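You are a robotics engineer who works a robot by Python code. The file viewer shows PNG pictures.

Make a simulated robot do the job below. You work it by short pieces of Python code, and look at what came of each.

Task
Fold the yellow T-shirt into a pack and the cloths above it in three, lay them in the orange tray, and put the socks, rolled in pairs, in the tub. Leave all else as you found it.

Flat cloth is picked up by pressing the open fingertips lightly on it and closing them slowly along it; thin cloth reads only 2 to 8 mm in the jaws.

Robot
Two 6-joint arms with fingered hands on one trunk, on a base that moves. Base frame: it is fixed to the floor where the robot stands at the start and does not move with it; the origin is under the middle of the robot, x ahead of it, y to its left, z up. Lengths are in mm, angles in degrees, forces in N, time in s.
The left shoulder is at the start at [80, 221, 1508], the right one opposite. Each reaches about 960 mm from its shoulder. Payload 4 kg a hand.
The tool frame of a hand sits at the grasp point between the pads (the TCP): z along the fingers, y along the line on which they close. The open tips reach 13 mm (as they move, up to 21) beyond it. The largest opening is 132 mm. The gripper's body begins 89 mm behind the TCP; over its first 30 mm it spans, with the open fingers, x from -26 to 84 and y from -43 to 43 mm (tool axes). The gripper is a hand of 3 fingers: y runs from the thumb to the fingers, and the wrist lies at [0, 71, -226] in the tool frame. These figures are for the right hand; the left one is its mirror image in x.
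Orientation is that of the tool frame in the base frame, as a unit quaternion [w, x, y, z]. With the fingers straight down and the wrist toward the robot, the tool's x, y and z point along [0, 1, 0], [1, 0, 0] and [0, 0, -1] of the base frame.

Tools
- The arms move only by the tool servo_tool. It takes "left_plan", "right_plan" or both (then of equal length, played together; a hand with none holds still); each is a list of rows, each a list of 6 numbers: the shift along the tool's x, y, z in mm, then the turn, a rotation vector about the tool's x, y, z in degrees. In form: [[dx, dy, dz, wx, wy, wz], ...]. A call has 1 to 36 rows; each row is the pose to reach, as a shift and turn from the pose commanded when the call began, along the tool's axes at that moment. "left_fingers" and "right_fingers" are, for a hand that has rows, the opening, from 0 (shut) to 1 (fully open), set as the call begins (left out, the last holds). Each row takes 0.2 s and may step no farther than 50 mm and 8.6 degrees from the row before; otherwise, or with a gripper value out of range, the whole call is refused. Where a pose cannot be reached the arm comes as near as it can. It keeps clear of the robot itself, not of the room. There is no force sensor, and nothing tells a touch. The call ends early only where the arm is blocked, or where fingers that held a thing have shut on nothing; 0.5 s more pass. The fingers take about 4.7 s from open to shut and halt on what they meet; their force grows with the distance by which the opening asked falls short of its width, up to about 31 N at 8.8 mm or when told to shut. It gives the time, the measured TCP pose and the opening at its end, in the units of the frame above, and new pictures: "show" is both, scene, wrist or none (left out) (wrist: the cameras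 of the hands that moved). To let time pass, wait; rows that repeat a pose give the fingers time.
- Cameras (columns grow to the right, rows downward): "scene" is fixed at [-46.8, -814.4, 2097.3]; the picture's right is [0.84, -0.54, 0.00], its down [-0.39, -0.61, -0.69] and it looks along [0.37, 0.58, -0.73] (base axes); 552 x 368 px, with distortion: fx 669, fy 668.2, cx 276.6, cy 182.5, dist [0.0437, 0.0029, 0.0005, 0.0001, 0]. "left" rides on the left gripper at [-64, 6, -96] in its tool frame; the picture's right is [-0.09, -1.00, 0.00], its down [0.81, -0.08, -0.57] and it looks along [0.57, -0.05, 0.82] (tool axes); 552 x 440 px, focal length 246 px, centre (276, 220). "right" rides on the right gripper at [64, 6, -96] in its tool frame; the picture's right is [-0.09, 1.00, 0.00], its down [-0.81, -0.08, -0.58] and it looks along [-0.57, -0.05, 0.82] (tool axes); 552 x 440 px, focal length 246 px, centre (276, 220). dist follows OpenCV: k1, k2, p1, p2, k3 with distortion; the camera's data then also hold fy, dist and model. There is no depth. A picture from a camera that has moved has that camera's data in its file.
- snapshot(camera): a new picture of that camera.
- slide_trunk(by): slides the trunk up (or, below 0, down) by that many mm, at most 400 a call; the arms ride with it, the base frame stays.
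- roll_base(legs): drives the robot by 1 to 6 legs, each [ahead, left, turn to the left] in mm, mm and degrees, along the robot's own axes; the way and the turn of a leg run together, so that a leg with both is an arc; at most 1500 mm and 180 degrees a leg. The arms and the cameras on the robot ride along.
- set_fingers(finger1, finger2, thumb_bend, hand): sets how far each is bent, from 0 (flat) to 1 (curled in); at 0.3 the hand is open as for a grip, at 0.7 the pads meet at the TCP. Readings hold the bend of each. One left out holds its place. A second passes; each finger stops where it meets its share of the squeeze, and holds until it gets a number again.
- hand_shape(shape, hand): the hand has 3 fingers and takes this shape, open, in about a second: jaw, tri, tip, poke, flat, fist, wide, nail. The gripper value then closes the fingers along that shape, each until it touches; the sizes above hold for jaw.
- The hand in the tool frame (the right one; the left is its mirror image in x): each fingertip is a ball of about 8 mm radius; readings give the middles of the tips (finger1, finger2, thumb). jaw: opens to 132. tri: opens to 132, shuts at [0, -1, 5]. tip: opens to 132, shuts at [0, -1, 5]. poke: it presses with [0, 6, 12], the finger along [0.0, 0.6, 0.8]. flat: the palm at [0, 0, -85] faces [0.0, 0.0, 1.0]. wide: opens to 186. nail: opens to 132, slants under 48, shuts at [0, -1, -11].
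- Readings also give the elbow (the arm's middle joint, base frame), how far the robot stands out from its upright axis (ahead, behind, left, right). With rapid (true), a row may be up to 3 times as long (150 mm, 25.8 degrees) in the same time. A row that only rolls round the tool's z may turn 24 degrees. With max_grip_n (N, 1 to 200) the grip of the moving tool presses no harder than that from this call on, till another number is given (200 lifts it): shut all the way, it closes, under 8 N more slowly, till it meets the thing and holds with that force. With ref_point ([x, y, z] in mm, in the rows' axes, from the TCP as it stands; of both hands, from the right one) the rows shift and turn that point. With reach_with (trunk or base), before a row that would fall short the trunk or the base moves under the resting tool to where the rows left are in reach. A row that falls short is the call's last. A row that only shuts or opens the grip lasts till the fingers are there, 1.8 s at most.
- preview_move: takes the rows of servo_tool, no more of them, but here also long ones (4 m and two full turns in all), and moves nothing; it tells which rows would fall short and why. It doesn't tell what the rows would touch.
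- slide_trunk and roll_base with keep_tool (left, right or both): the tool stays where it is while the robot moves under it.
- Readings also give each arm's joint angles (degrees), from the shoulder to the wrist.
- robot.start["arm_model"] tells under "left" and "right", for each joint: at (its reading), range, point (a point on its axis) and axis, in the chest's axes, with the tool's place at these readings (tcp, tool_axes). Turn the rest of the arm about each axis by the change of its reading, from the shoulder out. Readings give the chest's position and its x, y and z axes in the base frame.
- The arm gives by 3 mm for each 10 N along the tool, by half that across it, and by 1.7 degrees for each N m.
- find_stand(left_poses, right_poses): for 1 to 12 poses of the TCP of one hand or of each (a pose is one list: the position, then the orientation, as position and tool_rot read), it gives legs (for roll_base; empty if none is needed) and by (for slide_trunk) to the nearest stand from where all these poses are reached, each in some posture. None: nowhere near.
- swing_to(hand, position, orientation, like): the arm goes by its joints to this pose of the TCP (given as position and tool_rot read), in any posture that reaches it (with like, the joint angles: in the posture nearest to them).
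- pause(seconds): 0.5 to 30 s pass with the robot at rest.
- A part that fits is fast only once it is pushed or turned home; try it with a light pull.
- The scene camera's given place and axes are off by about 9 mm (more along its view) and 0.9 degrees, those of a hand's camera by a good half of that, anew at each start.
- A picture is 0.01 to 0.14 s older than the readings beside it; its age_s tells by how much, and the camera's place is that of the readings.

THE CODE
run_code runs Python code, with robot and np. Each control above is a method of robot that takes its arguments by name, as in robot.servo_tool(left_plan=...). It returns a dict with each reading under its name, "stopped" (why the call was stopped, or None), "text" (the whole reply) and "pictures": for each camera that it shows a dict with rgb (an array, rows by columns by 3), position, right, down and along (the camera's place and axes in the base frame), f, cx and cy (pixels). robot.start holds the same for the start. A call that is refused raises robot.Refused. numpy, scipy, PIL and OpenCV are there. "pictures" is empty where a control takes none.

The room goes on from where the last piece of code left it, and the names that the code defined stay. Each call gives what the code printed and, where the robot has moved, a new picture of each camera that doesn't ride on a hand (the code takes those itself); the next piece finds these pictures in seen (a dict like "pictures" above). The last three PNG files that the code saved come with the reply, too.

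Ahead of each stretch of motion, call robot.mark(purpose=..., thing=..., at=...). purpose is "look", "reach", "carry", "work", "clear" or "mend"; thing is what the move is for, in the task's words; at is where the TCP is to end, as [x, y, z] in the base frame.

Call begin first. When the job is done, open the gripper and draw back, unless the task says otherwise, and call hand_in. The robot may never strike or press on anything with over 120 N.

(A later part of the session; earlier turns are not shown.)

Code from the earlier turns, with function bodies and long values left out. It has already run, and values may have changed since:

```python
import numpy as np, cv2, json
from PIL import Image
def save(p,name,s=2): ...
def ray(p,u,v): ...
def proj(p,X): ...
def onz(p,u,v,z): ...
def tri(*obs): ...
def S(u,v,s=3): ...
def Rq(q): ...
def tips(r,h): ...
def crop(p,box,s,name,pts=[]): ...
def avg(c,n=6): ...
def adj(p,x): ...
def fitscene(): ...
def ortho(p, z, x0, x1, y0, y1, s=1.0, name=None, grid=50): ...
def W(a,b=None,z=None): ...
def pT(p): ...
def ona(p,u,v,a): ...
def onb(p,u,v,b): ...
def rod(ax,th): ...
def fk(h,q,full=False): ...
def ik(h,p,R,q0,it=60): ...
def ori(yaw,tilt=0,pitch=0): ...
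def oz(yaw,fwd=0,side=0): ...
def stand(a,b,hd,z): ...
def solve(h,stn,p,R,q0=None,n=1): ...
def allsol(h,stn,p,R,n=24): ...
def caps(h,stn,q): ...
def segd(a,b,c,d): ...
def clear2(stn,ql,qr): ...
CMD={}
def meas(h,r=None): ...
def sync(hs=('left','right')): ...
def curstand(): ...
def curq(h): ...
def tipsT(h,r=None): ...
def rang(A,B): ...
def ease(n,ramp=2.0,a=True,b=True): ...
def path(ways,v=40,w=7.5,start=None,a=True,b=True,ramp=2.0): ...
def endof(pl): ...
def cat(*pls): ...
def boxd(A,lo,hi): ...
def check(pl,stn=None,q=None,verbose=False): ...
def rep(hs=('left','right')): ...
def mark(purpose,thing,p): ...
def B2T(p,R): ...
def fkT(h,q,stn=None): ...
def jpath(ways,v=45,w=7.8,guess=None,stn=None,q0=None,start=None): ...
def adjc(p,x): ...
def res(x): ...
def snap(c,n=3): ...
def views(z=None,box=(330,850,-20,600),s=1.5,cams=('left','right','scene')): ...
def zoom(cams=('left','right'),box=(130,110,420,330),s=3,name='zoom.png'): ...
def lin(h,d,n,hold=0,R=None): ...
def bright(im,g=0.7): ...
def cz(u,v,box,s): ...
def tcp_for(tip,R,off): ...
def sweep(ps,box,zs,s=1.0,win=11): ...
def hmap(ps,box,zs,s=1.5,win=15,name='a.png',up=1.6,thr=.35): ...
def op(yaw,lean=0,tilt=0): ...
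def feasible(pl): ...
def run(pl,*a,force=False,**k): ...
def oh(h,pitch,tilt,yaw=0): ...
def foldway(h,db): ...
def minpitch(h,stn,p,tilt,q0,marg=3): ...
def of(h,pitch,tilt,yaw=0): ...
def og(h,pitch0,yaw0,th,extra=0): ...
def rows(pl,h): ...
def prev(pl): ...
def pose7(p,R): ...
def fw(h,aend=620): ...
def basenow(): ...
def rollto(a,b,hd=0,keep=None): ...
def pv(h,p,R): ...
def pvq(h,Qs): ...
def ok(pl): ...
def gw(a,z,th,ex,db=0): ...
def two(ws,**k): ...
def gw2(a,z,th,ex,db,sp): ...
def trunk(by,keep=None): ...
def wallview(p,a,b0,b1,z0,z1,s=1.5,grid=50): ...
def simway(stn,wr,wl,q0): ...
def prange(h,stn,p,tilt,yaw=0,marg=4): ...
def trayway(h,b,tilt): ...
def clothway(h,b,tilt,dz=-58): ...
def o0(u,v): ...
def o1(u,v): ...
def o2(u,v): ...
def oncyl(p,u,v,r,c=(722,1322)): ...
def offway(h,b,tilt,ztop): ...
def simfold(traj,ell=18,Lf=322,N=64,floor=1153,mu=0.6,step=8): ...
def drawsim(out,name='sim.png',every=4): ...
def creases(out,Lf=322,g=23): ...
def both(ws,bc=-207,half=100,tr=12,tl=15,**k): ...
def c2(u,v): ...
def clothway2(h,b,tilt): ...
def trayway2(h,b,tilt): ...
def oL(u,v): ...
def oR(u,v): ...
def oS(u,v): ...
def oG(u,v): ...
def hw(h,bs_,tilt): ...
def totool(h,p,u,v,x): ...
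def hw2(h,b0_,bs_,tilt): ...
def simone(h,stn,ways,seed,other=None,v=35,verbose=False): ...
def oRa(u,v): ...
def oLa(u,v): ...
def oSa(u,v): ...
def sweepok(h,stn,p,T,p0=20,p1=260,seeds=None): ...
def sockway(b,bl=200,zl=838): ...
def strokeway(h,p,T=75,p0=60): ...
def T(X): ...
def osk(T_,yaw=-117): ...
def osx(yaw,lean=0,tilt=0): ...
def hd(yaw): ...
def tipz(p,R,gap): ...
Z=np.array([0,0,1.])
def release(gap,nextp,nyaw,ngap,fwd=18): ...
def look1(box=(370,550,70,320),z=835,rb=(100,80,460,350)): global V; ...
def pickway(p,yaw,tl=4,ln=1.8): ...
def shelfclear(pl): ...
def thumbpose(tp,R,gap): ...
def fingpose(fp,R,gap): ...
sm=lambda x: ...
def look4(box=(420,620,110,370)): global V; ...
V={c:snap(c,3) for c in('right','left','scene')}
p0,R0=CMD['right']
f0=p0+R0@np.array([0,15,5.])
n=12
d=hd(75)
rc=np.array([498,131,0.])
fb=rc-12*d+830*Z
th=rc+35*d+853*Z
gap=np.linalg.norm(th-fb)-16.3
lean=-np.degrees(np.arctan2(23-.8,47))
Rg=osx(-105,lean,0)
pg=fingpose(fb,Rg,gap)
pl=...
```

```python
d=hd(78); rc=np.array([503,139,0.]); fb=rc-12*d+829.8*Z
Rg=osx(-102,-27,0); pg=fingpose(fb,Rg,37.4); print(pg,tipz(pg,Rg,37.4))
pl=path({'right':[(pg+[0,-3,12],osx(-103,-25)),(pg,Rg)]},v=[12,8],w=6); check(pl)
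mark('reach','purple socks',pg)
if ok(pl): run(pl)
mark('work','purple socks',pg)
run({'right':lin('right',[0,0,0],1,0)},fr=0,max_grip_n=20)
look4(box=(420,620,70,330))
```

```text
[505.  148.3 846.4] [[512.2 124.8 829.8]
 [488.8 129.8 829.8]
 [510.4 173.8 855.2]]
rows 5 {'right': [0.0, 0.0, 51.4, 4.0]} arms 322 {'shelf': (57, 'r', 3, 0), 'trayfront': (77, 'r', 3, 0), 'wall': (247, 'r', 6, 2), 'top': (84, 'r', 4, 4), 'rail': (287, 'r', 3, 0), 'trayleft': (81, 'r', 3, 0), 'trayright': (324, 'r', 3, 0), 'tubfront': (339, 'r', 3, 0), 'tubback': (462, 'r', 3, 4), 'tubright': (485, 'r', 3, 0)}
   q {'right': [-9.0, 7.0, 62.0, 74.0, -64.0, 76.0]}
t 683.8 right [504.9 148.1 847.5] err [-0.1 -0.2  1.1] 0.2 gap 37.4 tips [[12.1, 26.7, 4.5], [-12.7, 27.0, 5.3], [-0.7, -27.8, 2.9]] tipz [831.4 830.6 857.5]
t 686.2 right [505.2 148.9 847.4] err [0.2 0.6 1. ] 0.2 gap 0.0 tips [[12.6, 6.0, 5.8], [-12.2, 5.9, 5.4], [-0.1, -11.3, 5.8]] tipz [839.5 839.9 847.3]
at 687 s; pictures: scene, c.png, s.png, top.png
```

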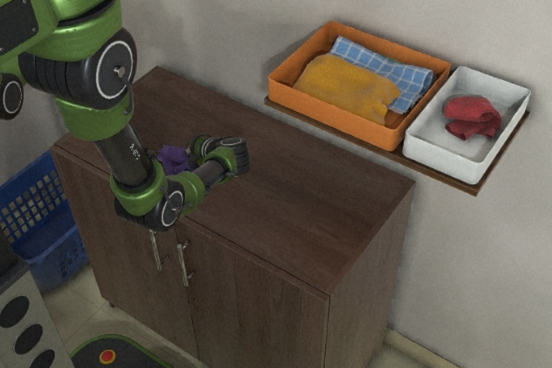

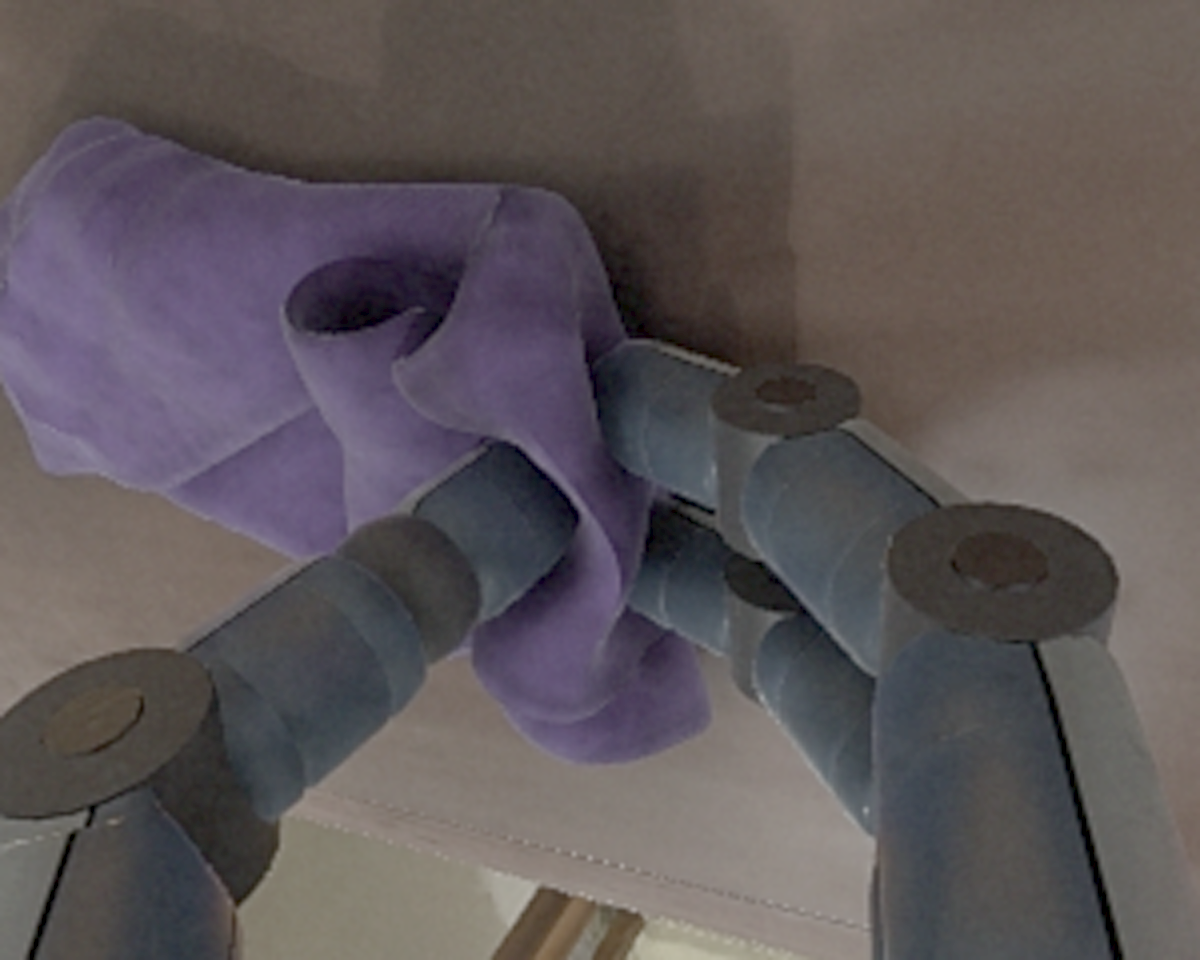

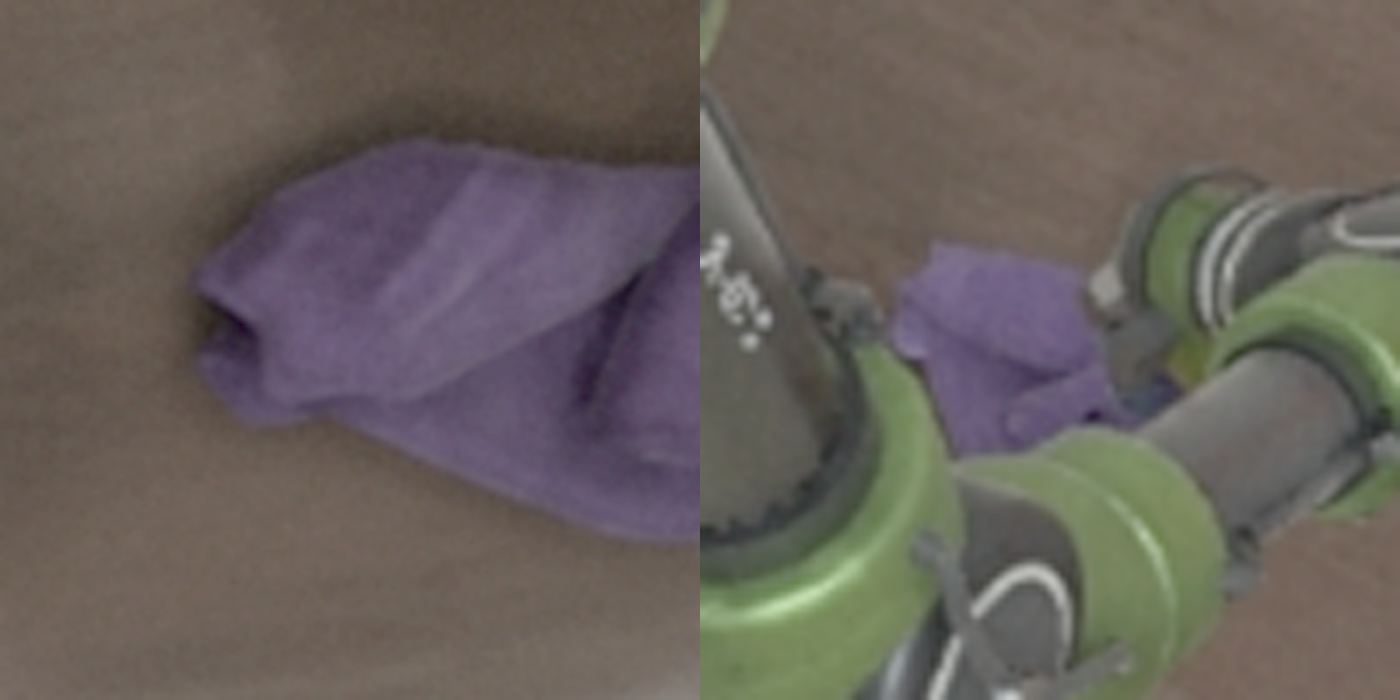

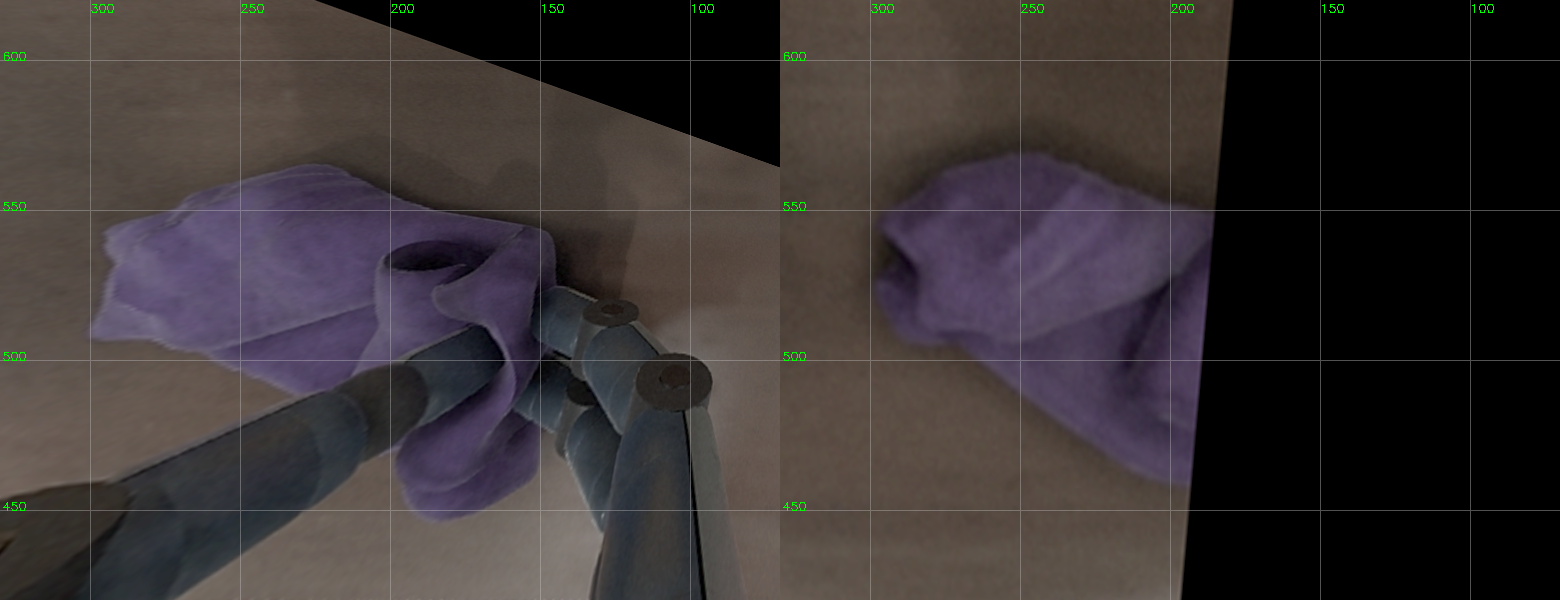

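```python
d=hd(78); p0=CMD['right'][0]
wy=[(p0-30*d+22*Z,osx(-102,-14)),(p0-72*d+46*Z,osx(-102,6)),(p0-72*d+55*Z,osx(-102,20)),(p0-42*d+44*Z,osx(-102,34))]
pl=path({'right':wy},v=[15,16,8,13],w=6.5); check(pl); print(shelfclear(pl))
st={'right':pl['right'][-1]}
pl2=path({'right':[(p0-8*d+13*Z,osx(-102,43))]},v=11,w=6,start=st); check(cat(pl,pl2)); print(ok(cat(pl,pl2)))
mark('work','purple socks',p0-8*d+13*Z)
if ok(pl): run(pl)
look4(box=(420,620,20,280))
```

```text
rows 12 {'right': [0.0, 0.0, 35.5, 7.7]} arms 197 {'shelf': (33, 'r', 3, 5), 'trayfront': (50, 'r', 3, 5), 'wall': (235, 'r', 6, 11), 'top': (89, 'r', 4, 0), 'rail': (218, 'r', 3, 10), 'trayleft': (54, 'r', 3, 5), 'trayright': (314, 'r', 3, 4), 'tubfront': (330, 'r', 3, 4), 'tubback': (451, 'r', 3, 4), 'tubright': (480, 'r', 3, 3)}
   q {'right': [-30.0, 18.0, 64.0, 5.0, -78.0, 131.0]}
33
rows 18 {'right': [0.0, 0.0, 26.8, 8.9]} arms 143 {'shelf': (33, 'r', 3, 5), 'trayfront': (50, 'r', 3, 5), 'wall': (225, 'r', 6, 17), 'top': (78, 'r', 4, 17), 'rail': (218, 'r', 3, 10), 'trayleft': (54, 'r', 3, 5), 'trayright': (314, 'r', 3, 4), 'tubfront': (330, 'r', 3, 4), 'tubback': (451, 'r', 3, 4), 'tubright': (480, 'r', 3, 3)}
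   q {'right': [-36.0, 35.0, 29.0, -2.0, -66.0, 139.0]}
True
t 692.6 right [496.  108.4 891.7] err [-0.3  1.1  1.3] 0.3 gap 0.0 tips [[11.1, 6.2, 7.6], [-11.4, 6.7, 6.3], [0.0, -9.4, 4.7]] tipz [888.8 890.2 882.6]
at 693 s; pictures: scene, c.png, s.png, top.png
```

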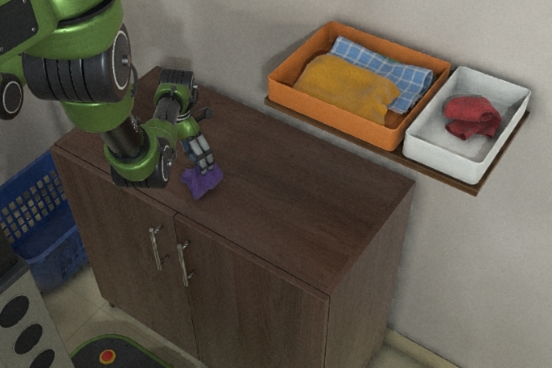

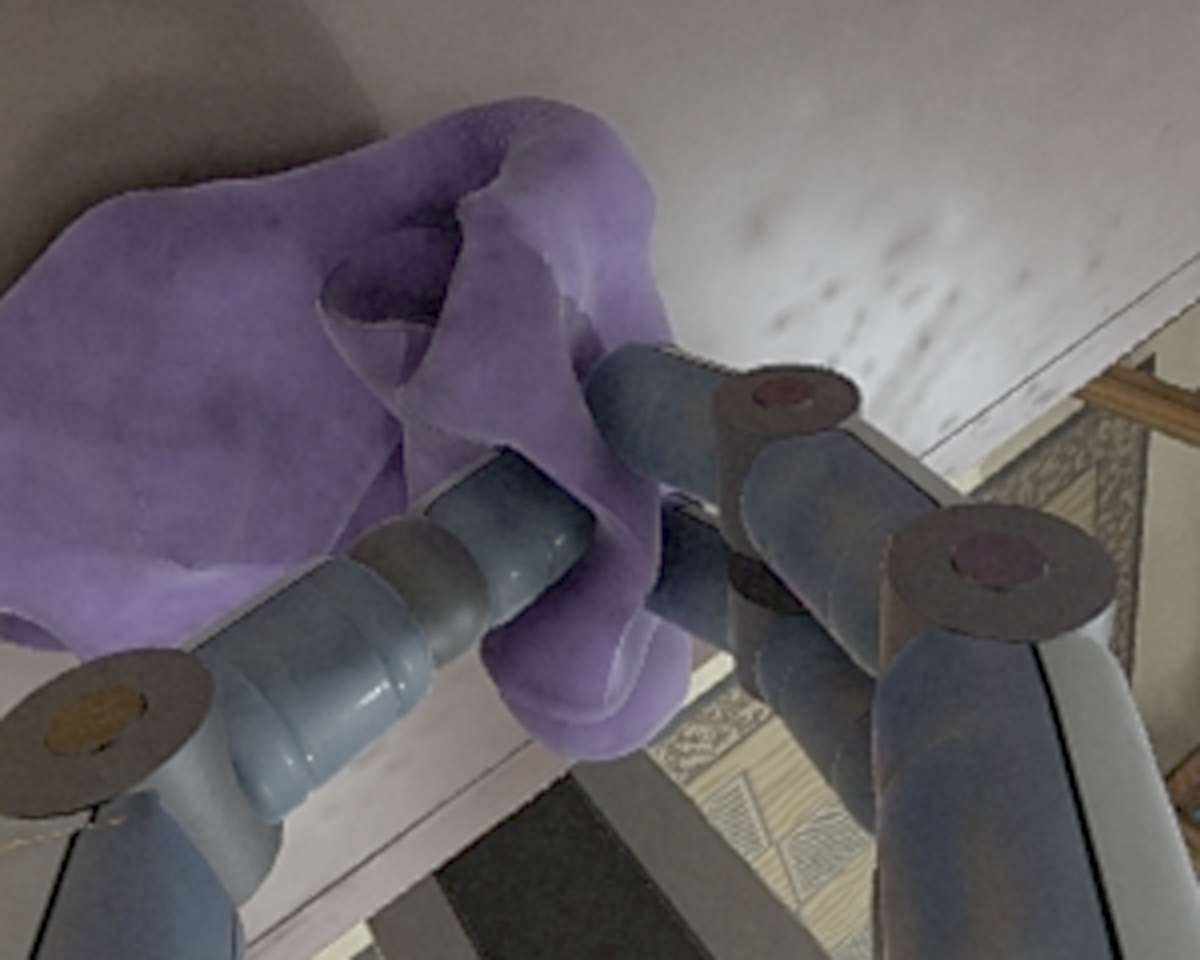

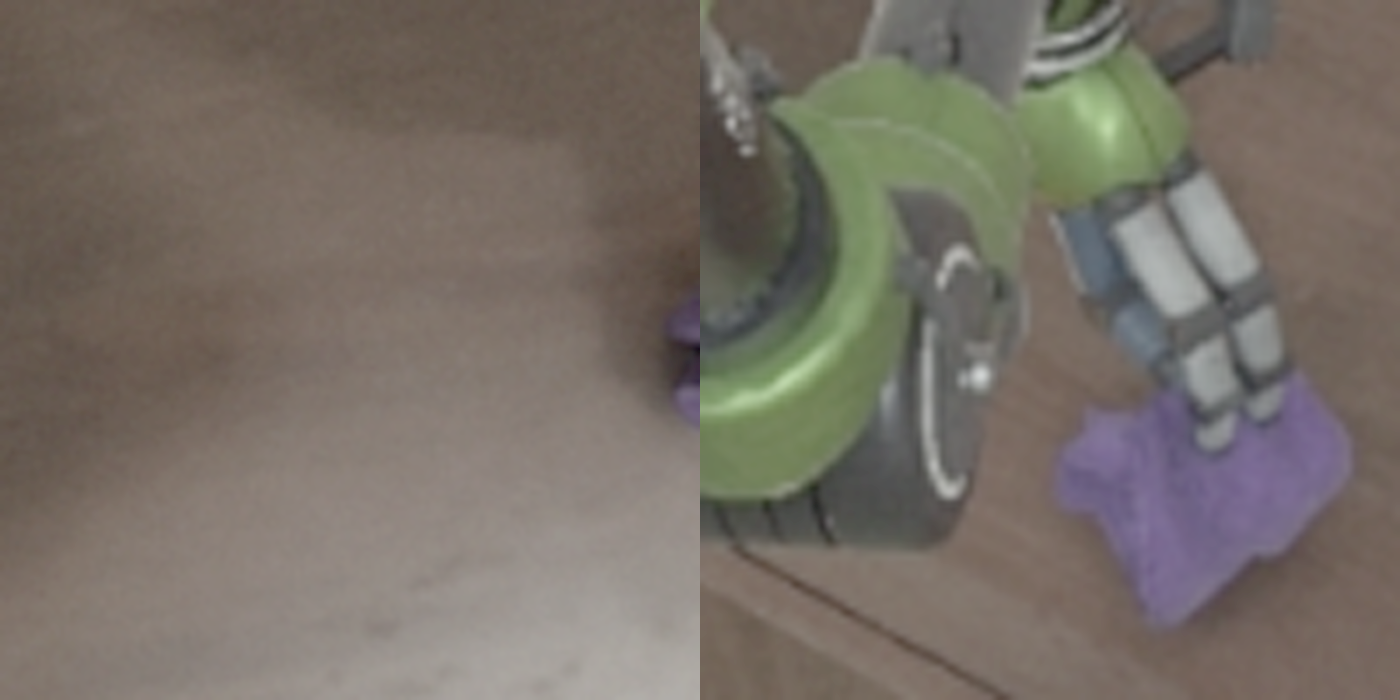

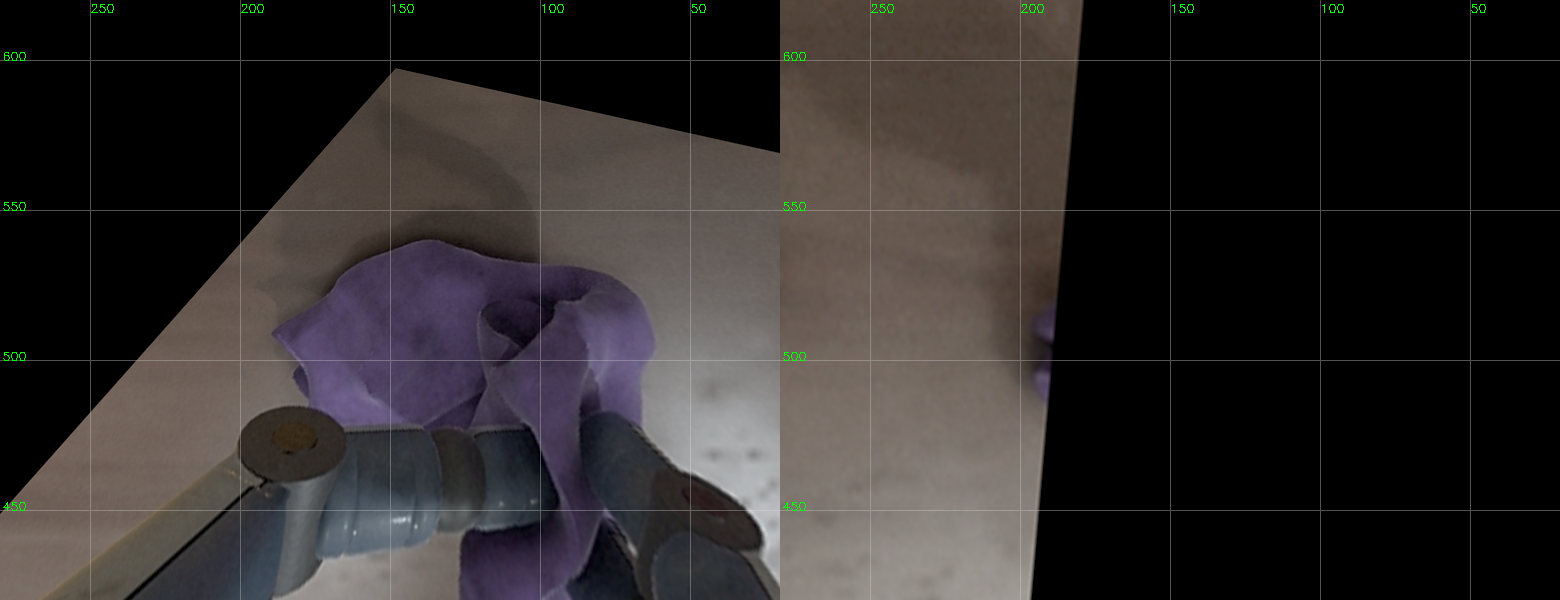

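```python
for ln in (42,40,38,36):
    pl=path({'right':[((496,128,874),osx(-99,37)),((497,160,861),osx(-96,ln))]},v=10,w=6); check(pl)
    if ok(pl): break
print(ln)
mark('work','purple socks',pl['right'][-1][0])
run(pl)
look4(box=(400,600,20,280))
```

```text
rows 8 {'right': [0.0, 0.0, 31.5, 5.8]} arms 130 {'shelf': (155, 'r', 3, 0), 'trayfront': (166, 'r', 3, 0), 'wall': (235, 'r', 6, 0), 'top': (81, 'r', 4, 7), 'rail': (221, 'r', 3, 0), 'trayleft': (167, 'r', 3, 0), 'trayright': (421, 'r', 1, 0), 'tubfront': (435, 'r', 1, 0), 'tubback': (558, 'r', 3, 0), 'tubright': (568, 'r', 1, 0)}
   q {'right': [-38.0, 33.0, 34.0, -2.0, -68.0, 135.0]}
42
t 694.8 right [497.3 161.4 861.4] err [0.3 1.4 0.4] 0.2 gap 0.0 tips [[11.1, 6.2, 7.6], [-11.4, 6.7, 6.3], [0.0, -9.4, 4.7]] tipz [859.9 861.2 851.6]
at 695 s; pictures: scene, c.png, s.png, top.png
```

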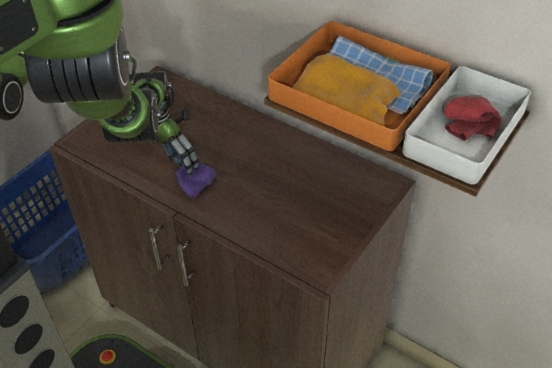

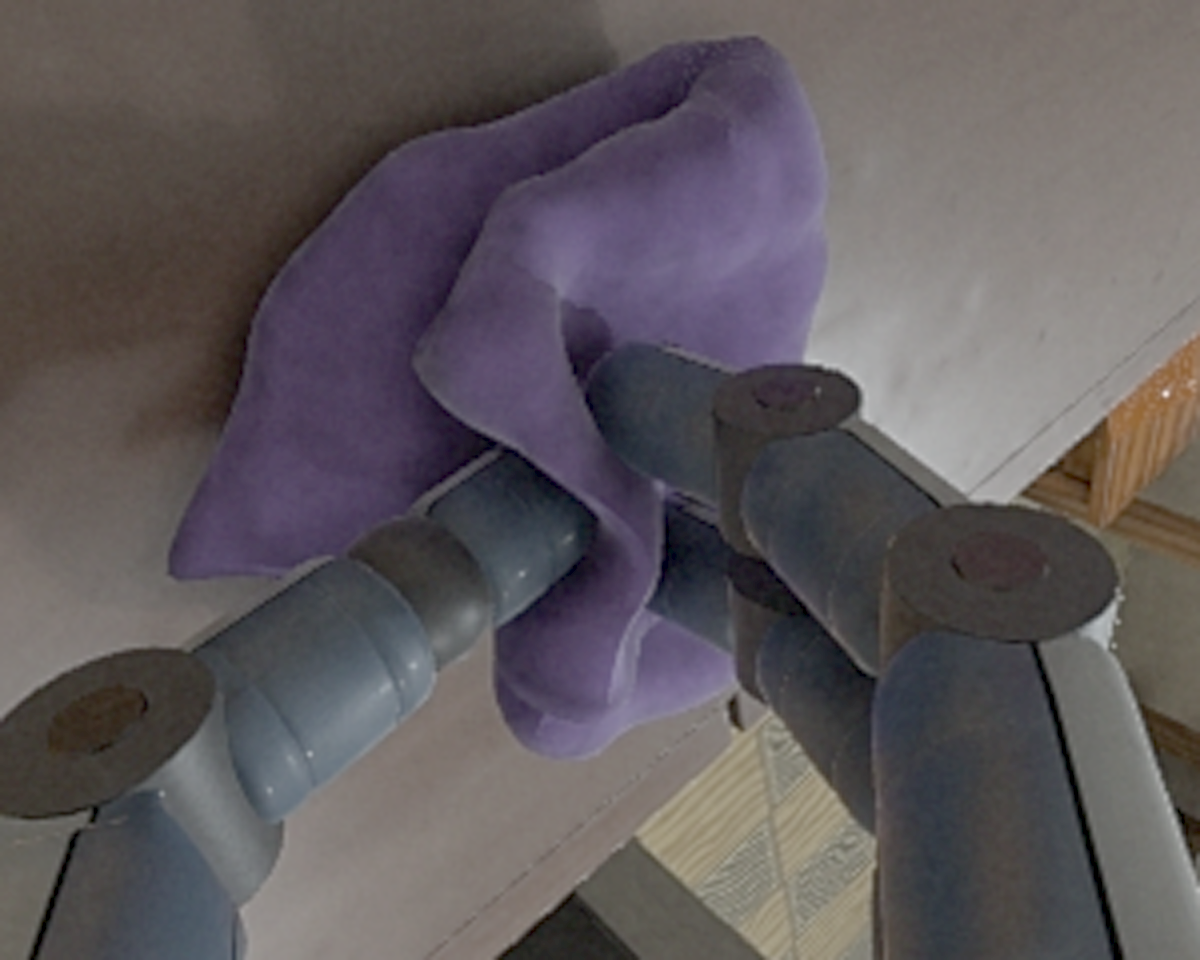

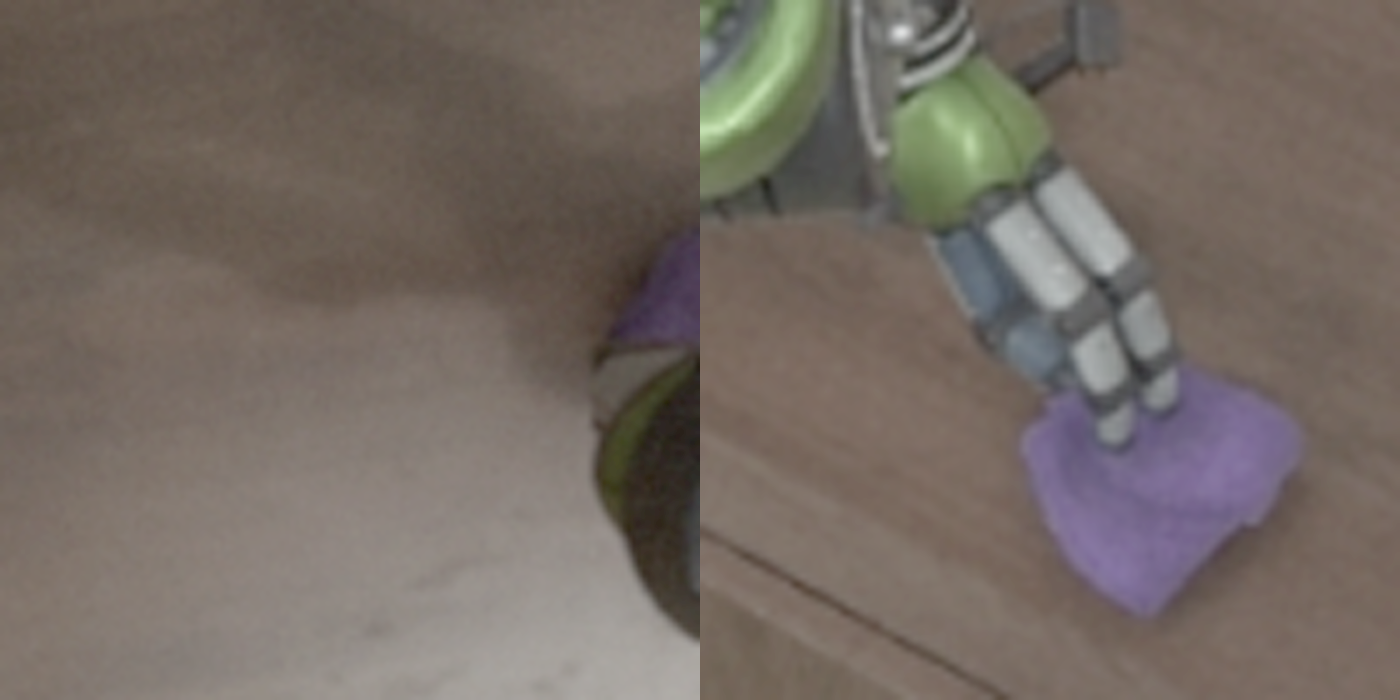

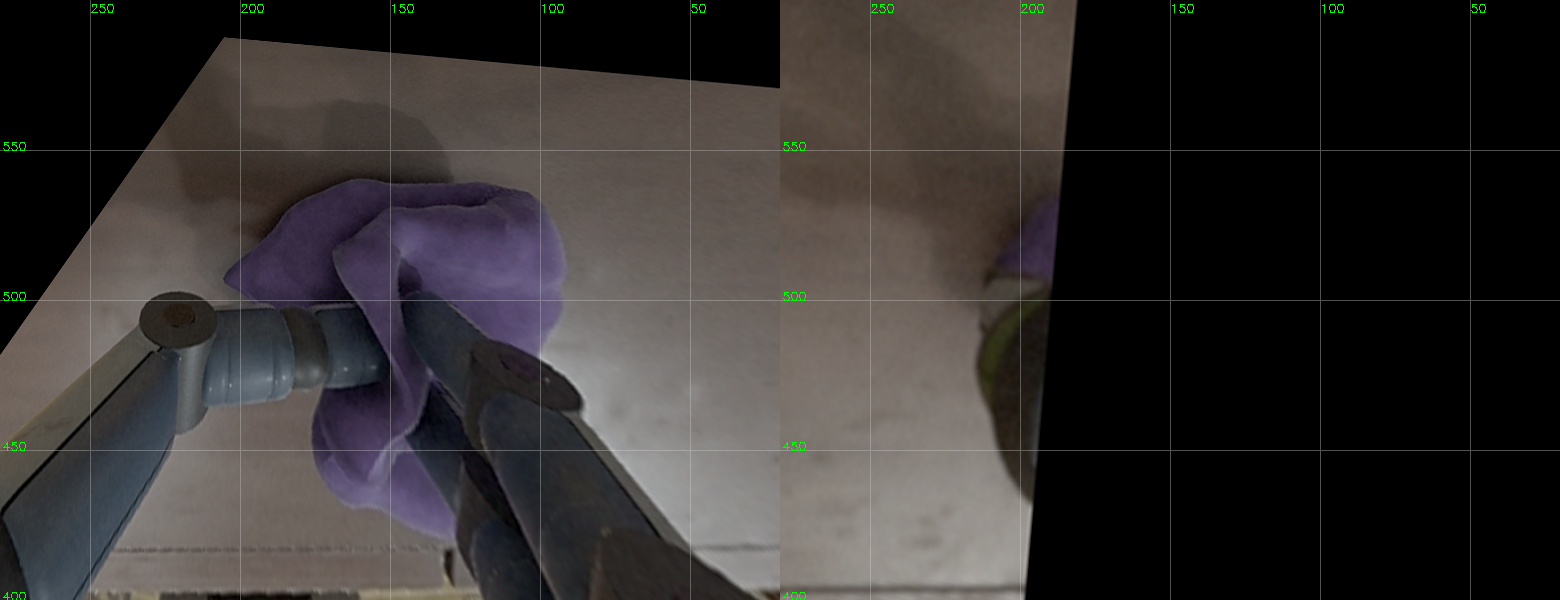

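```python
p0,R0=CMD['right']; d=hd(84)
mark('clear','rolled purple socks',p0+[0,0,20])
run({'right':lin('right',[0,0,1.5],1,0)},fr=16/132)
p0,R0=CMD['right']; t0=p0+R0@np.array([0,-16.3,4.2]); n=19; pl=[]; print(t0)
for i in range(1,n+1):
    g=min(112,16+28*max(0,.2*i-.1)); u=sm((i-3)/(n-3)); w_=sm((i-1)/9)
    R=osx(-96+2*u,42-30*u,0); tp=t0+w_*52*d+Z*(2*sm(i/2)+3*u)+u*np.array([-8,0,0])
    pl.append((thumbpose(tp,R,g),R))
pl={'right':pl}; print([tipz(*x,min(112,16+28*(.2*i+.1)))[[0,2]][:,1:].round().tolist() for i,x in enumerate(pl['right'])]); check(pl)
mark('reach','rolled purple socks',pl['right'][-1][0])
if ok(pl): run(pl,fr=112/132)
look4(box=(400,600,20,280))
```

```text
t 696.6 right [497.4 160.4 863.4] err [0.4 0.4 0.9] 0.1 gap 12.2 tips [[12.4, 10.8, 3.8], [-12.7, 11.6, 3.6], [0.4, -11.1, 1.2]] tipz [867.8 868.4 855.1]
[498.  169.3 848.5]
[[[142.0, 872.0], [170.0, 849.0]], [[139.0, 877.0], [171.0, 850.0]], [[140.0, 881.0], [176.0, 850.0]], [[142.0, 884.0], [183.0, 851.0]], [[146.0, 887.0], [191.0, 851.0]], [[149.0, 890.0], [200.0, 851.0]], [[152.0, 892.0], [208.0, 851.0]], [[152.0, 893.0], [215.0, 851.0]], [[151.0, 894.0], [219.0, 851.0]], [[146.0, 893.0], [221.0, 852.0]], [[139.0, 893.0], [221.0, 852.0]], [[132.0, 891.0], [221.0, 852.0]], [[125.0, 889.0], [221.0, 853.0]], [[118.0, 887.0], [221.0, 853.0]], [[111.0, 885.0], [221.0, 853.0]], [[105.0, 883.0], [221.0, 853.0]], [[99.0, 881.0], [221.0, 853.0]], [[95.0, 880.0], [221.0, 854.0]], [[95.0, 879.0], [221.0, 854.0]]]
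rows 19 {'right': [0.0, 0.0, 34.3, 4.1]} arms 117 {'shelf': (122, 'r', 3, 18), 'trayfront': (137, 'r', 3, 18), 'wall': (236, 'r', 6, 3), 'top': (85, 'r', 4, 0), 'rail': (231, 'r', 3, 8), 'trayleft': (138, 'r', 3, 18), 'trayright': (411, 'r', 1, 18), 'tubfront': (424, 'r', 1, 18), 'tubback': (537, 'r', 3, 18), 'tubright': (559, 'r', 1, 18)}
   q {'right': [-27.0, 12.0, 71.0, 25.0, -69.0, 115.0]}
t 701.0 right [491.1 159.5 871.9] err [-0.   0.4  1. ] 0.3 gap 112.6 tips [[11.0, 64.2, 6.2], [-11.9, 64.2, 5.2], [-0.1, -66.7, 3.3]] tipz [879.5 880.4 854.5]
at 701 s; pictures: scene, c.png, s.png, top.png
```

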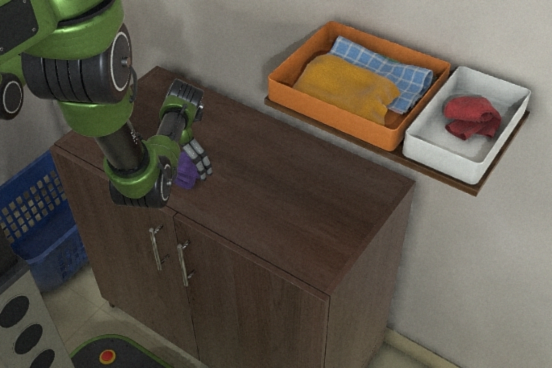

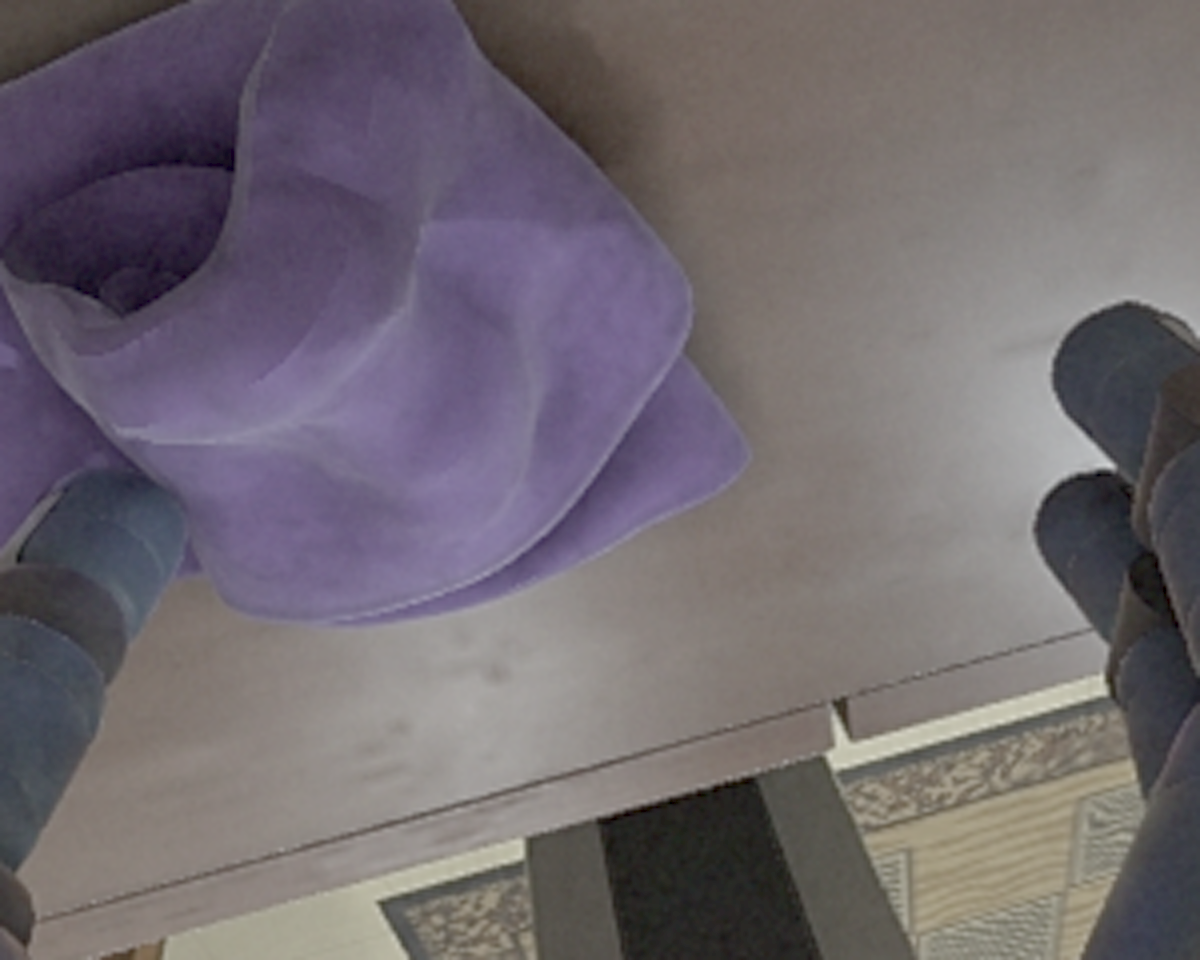

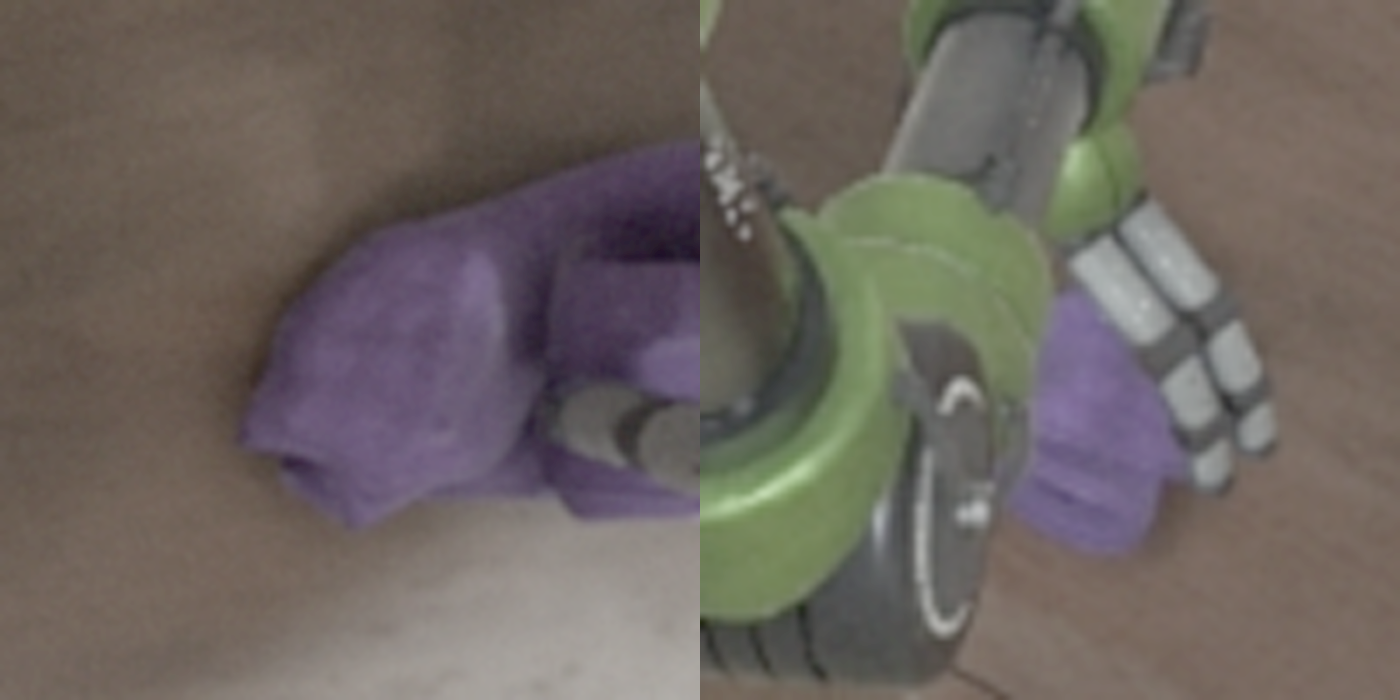

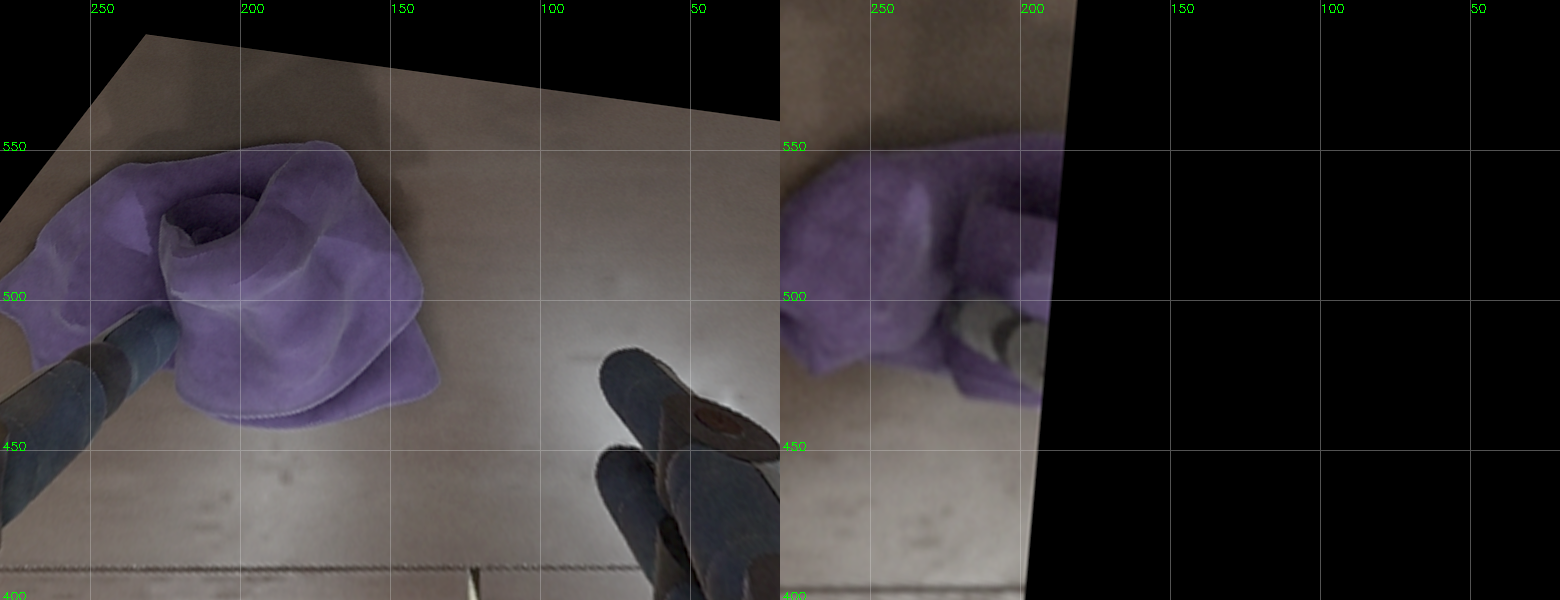

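```python
def twopose(fp,tp):
    fp=np.array(fp,float); tp=np.array(tp,float); v=fp-tp; yaw=np.degrees(np.arctan2(v[1],v[0])); L=np.linalg.norm(v)
    R=osx(yaw,np.degrees(np.arcsin((v[2]+.8)/L)),0); g=L-16.3
    return fingpose(fp,R,g),R,g
tA=np.array([501,268,836.]); fA=np.array([506,140,852.])
pA,RA,gA=twopose(fA,tA); print(pA,gA)
p0,R0=CMD['right']
pl=path({'right':[(p0+[3,6,13],osx(-92,6)),(pA+[0,-6,22],osx(-89,3)),(pA,RA)]},v=[10,14,9],w=5); check(pl); print(ok(pl))
print([tipz(*x,112)[[0,2]][:,1:].round().tolist() for x in pl['right']])
n=16; pl2=[]
for i in range(1,n+1):
    g=max(26,gA-28*max(0,.2*i-.1)); u=(gA-g)/(gA-26)
    tp=tA+np.array([0,-30*u,0]); fz=np.interp(u,[0,.25,.55,.85,1],[852,860,862,859,856]); L=g+16.3; h=np.sqrt(L*L-(fz-836)**2)
    pl2.append(twopose(tp+[5-2*u,-h,fz-836],tp)[:2])
pl2={'right':pl2}; check(cat(pl,pl2)); print(ok(cat(pl,pl2)),tipz(*pl2['right'][-1],26))
```

```text
[503.5 204.5 848.6] 112.7929897399545
rows 8 {'right': [0.0, 0.0, 44.1, 4.0]} arms 212 {'shelf': (105, 'r', 3, 1), 'trayfront': (119, 'r', 3, 1), 'wall': (237, 'r', 6, 7), 'top': (98, 'r', 4, 7), 'rail': (235, 'r', 3, 3), 'trayleft': (120, 'r', 3, 1), 'trayright': (403, 'r', 1, 2), 'tubfront': (416, 'r', 1, 2), 'tubback': (521, 'r', 3, 1), 'tubright': (550, 'r', 1, 1)}
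   q {'right': [-29.0, 18.0, 58.0, 32.0, -64.0, 106.0]}
True
[[[95.0, 882.0], [223.0, 861.0]], [[100.0, 886.0], [228.0, 873.0]], [[110.0, 882.0], [239.0, 873.0]], [[127.0, 875.0], [255.0, 868.0]], [[135.0, 867.0], [264.0, 862.0]], [[139.0, 861.0], [267.0, 852.0]], [[141.0, 855.0], [268.0, 842.0]], [[141.0, 852.0], [268.0, 836.0]]]
rows 24 {'right': [0.0, 0.0, 33.9, 4.0]} arms 117 {'shelf': (105, 'r', 3, 1), 'trayfront': (119, 'r', 3, 1), 'wall': (237, 'r', 6, 8), 'top': (85, 'r', 4, 23), 'rail': (235, 'r', 3, 3), 'trayleft': (120, 'r', 3, 1), 'trayright': (403, 'r', 1, 2), 'tubfront': (416, 'r', 1, 2), 'tubback': (521, 'r', 3, 1), 'tubright': (550, 'r', 1, 1)}
   q {'right': [-40.0, 32.0, 36.0, 10.0, -62.0, 121.0]}
True [[516.  201.7 856. ]
 [492.  199.8 856. ]
 [501.  238.2 836. ]]
at 701 s; pictures: scene
```

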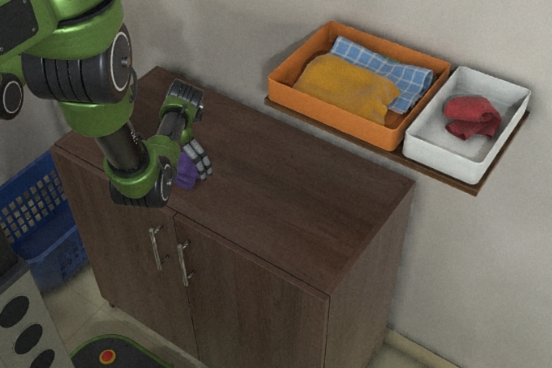

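```python
mark('mend','purple socks',pA)
run(pl)
V={c:snap(c,3) for c in('right','left','scene')}
Image.fromarray(bright(crop(V['right'],(80,60,430,330),3.5,'c.png'),.55)).save('c.png')
Image.fromarray(bright(np.hstack([crop(V['left'],(412,150,552,290),5,'s.png'),crop(V['scene'],(130,110,230,210),7,'s.png')]),.55)).save('s.png')
Image.fromarray(bright(np.hstack([ortho(V[c],838,420,600,90,330,3) for c in('right','left')]))).save('top.png')
```

```text
t 703.2 right [503.5 204.4 849.8] err [ 0.  -0.   1.2] 0.3 gap 112.6 tips [[11.0, 64.2, 6.2], [-11.9, 64.2, 5.2], [-0.1, -66.7, 3.3]] tipz [851.7 852.7 838.2]
at 703 s; pictures: scene, c.png, s.png, top.png
```

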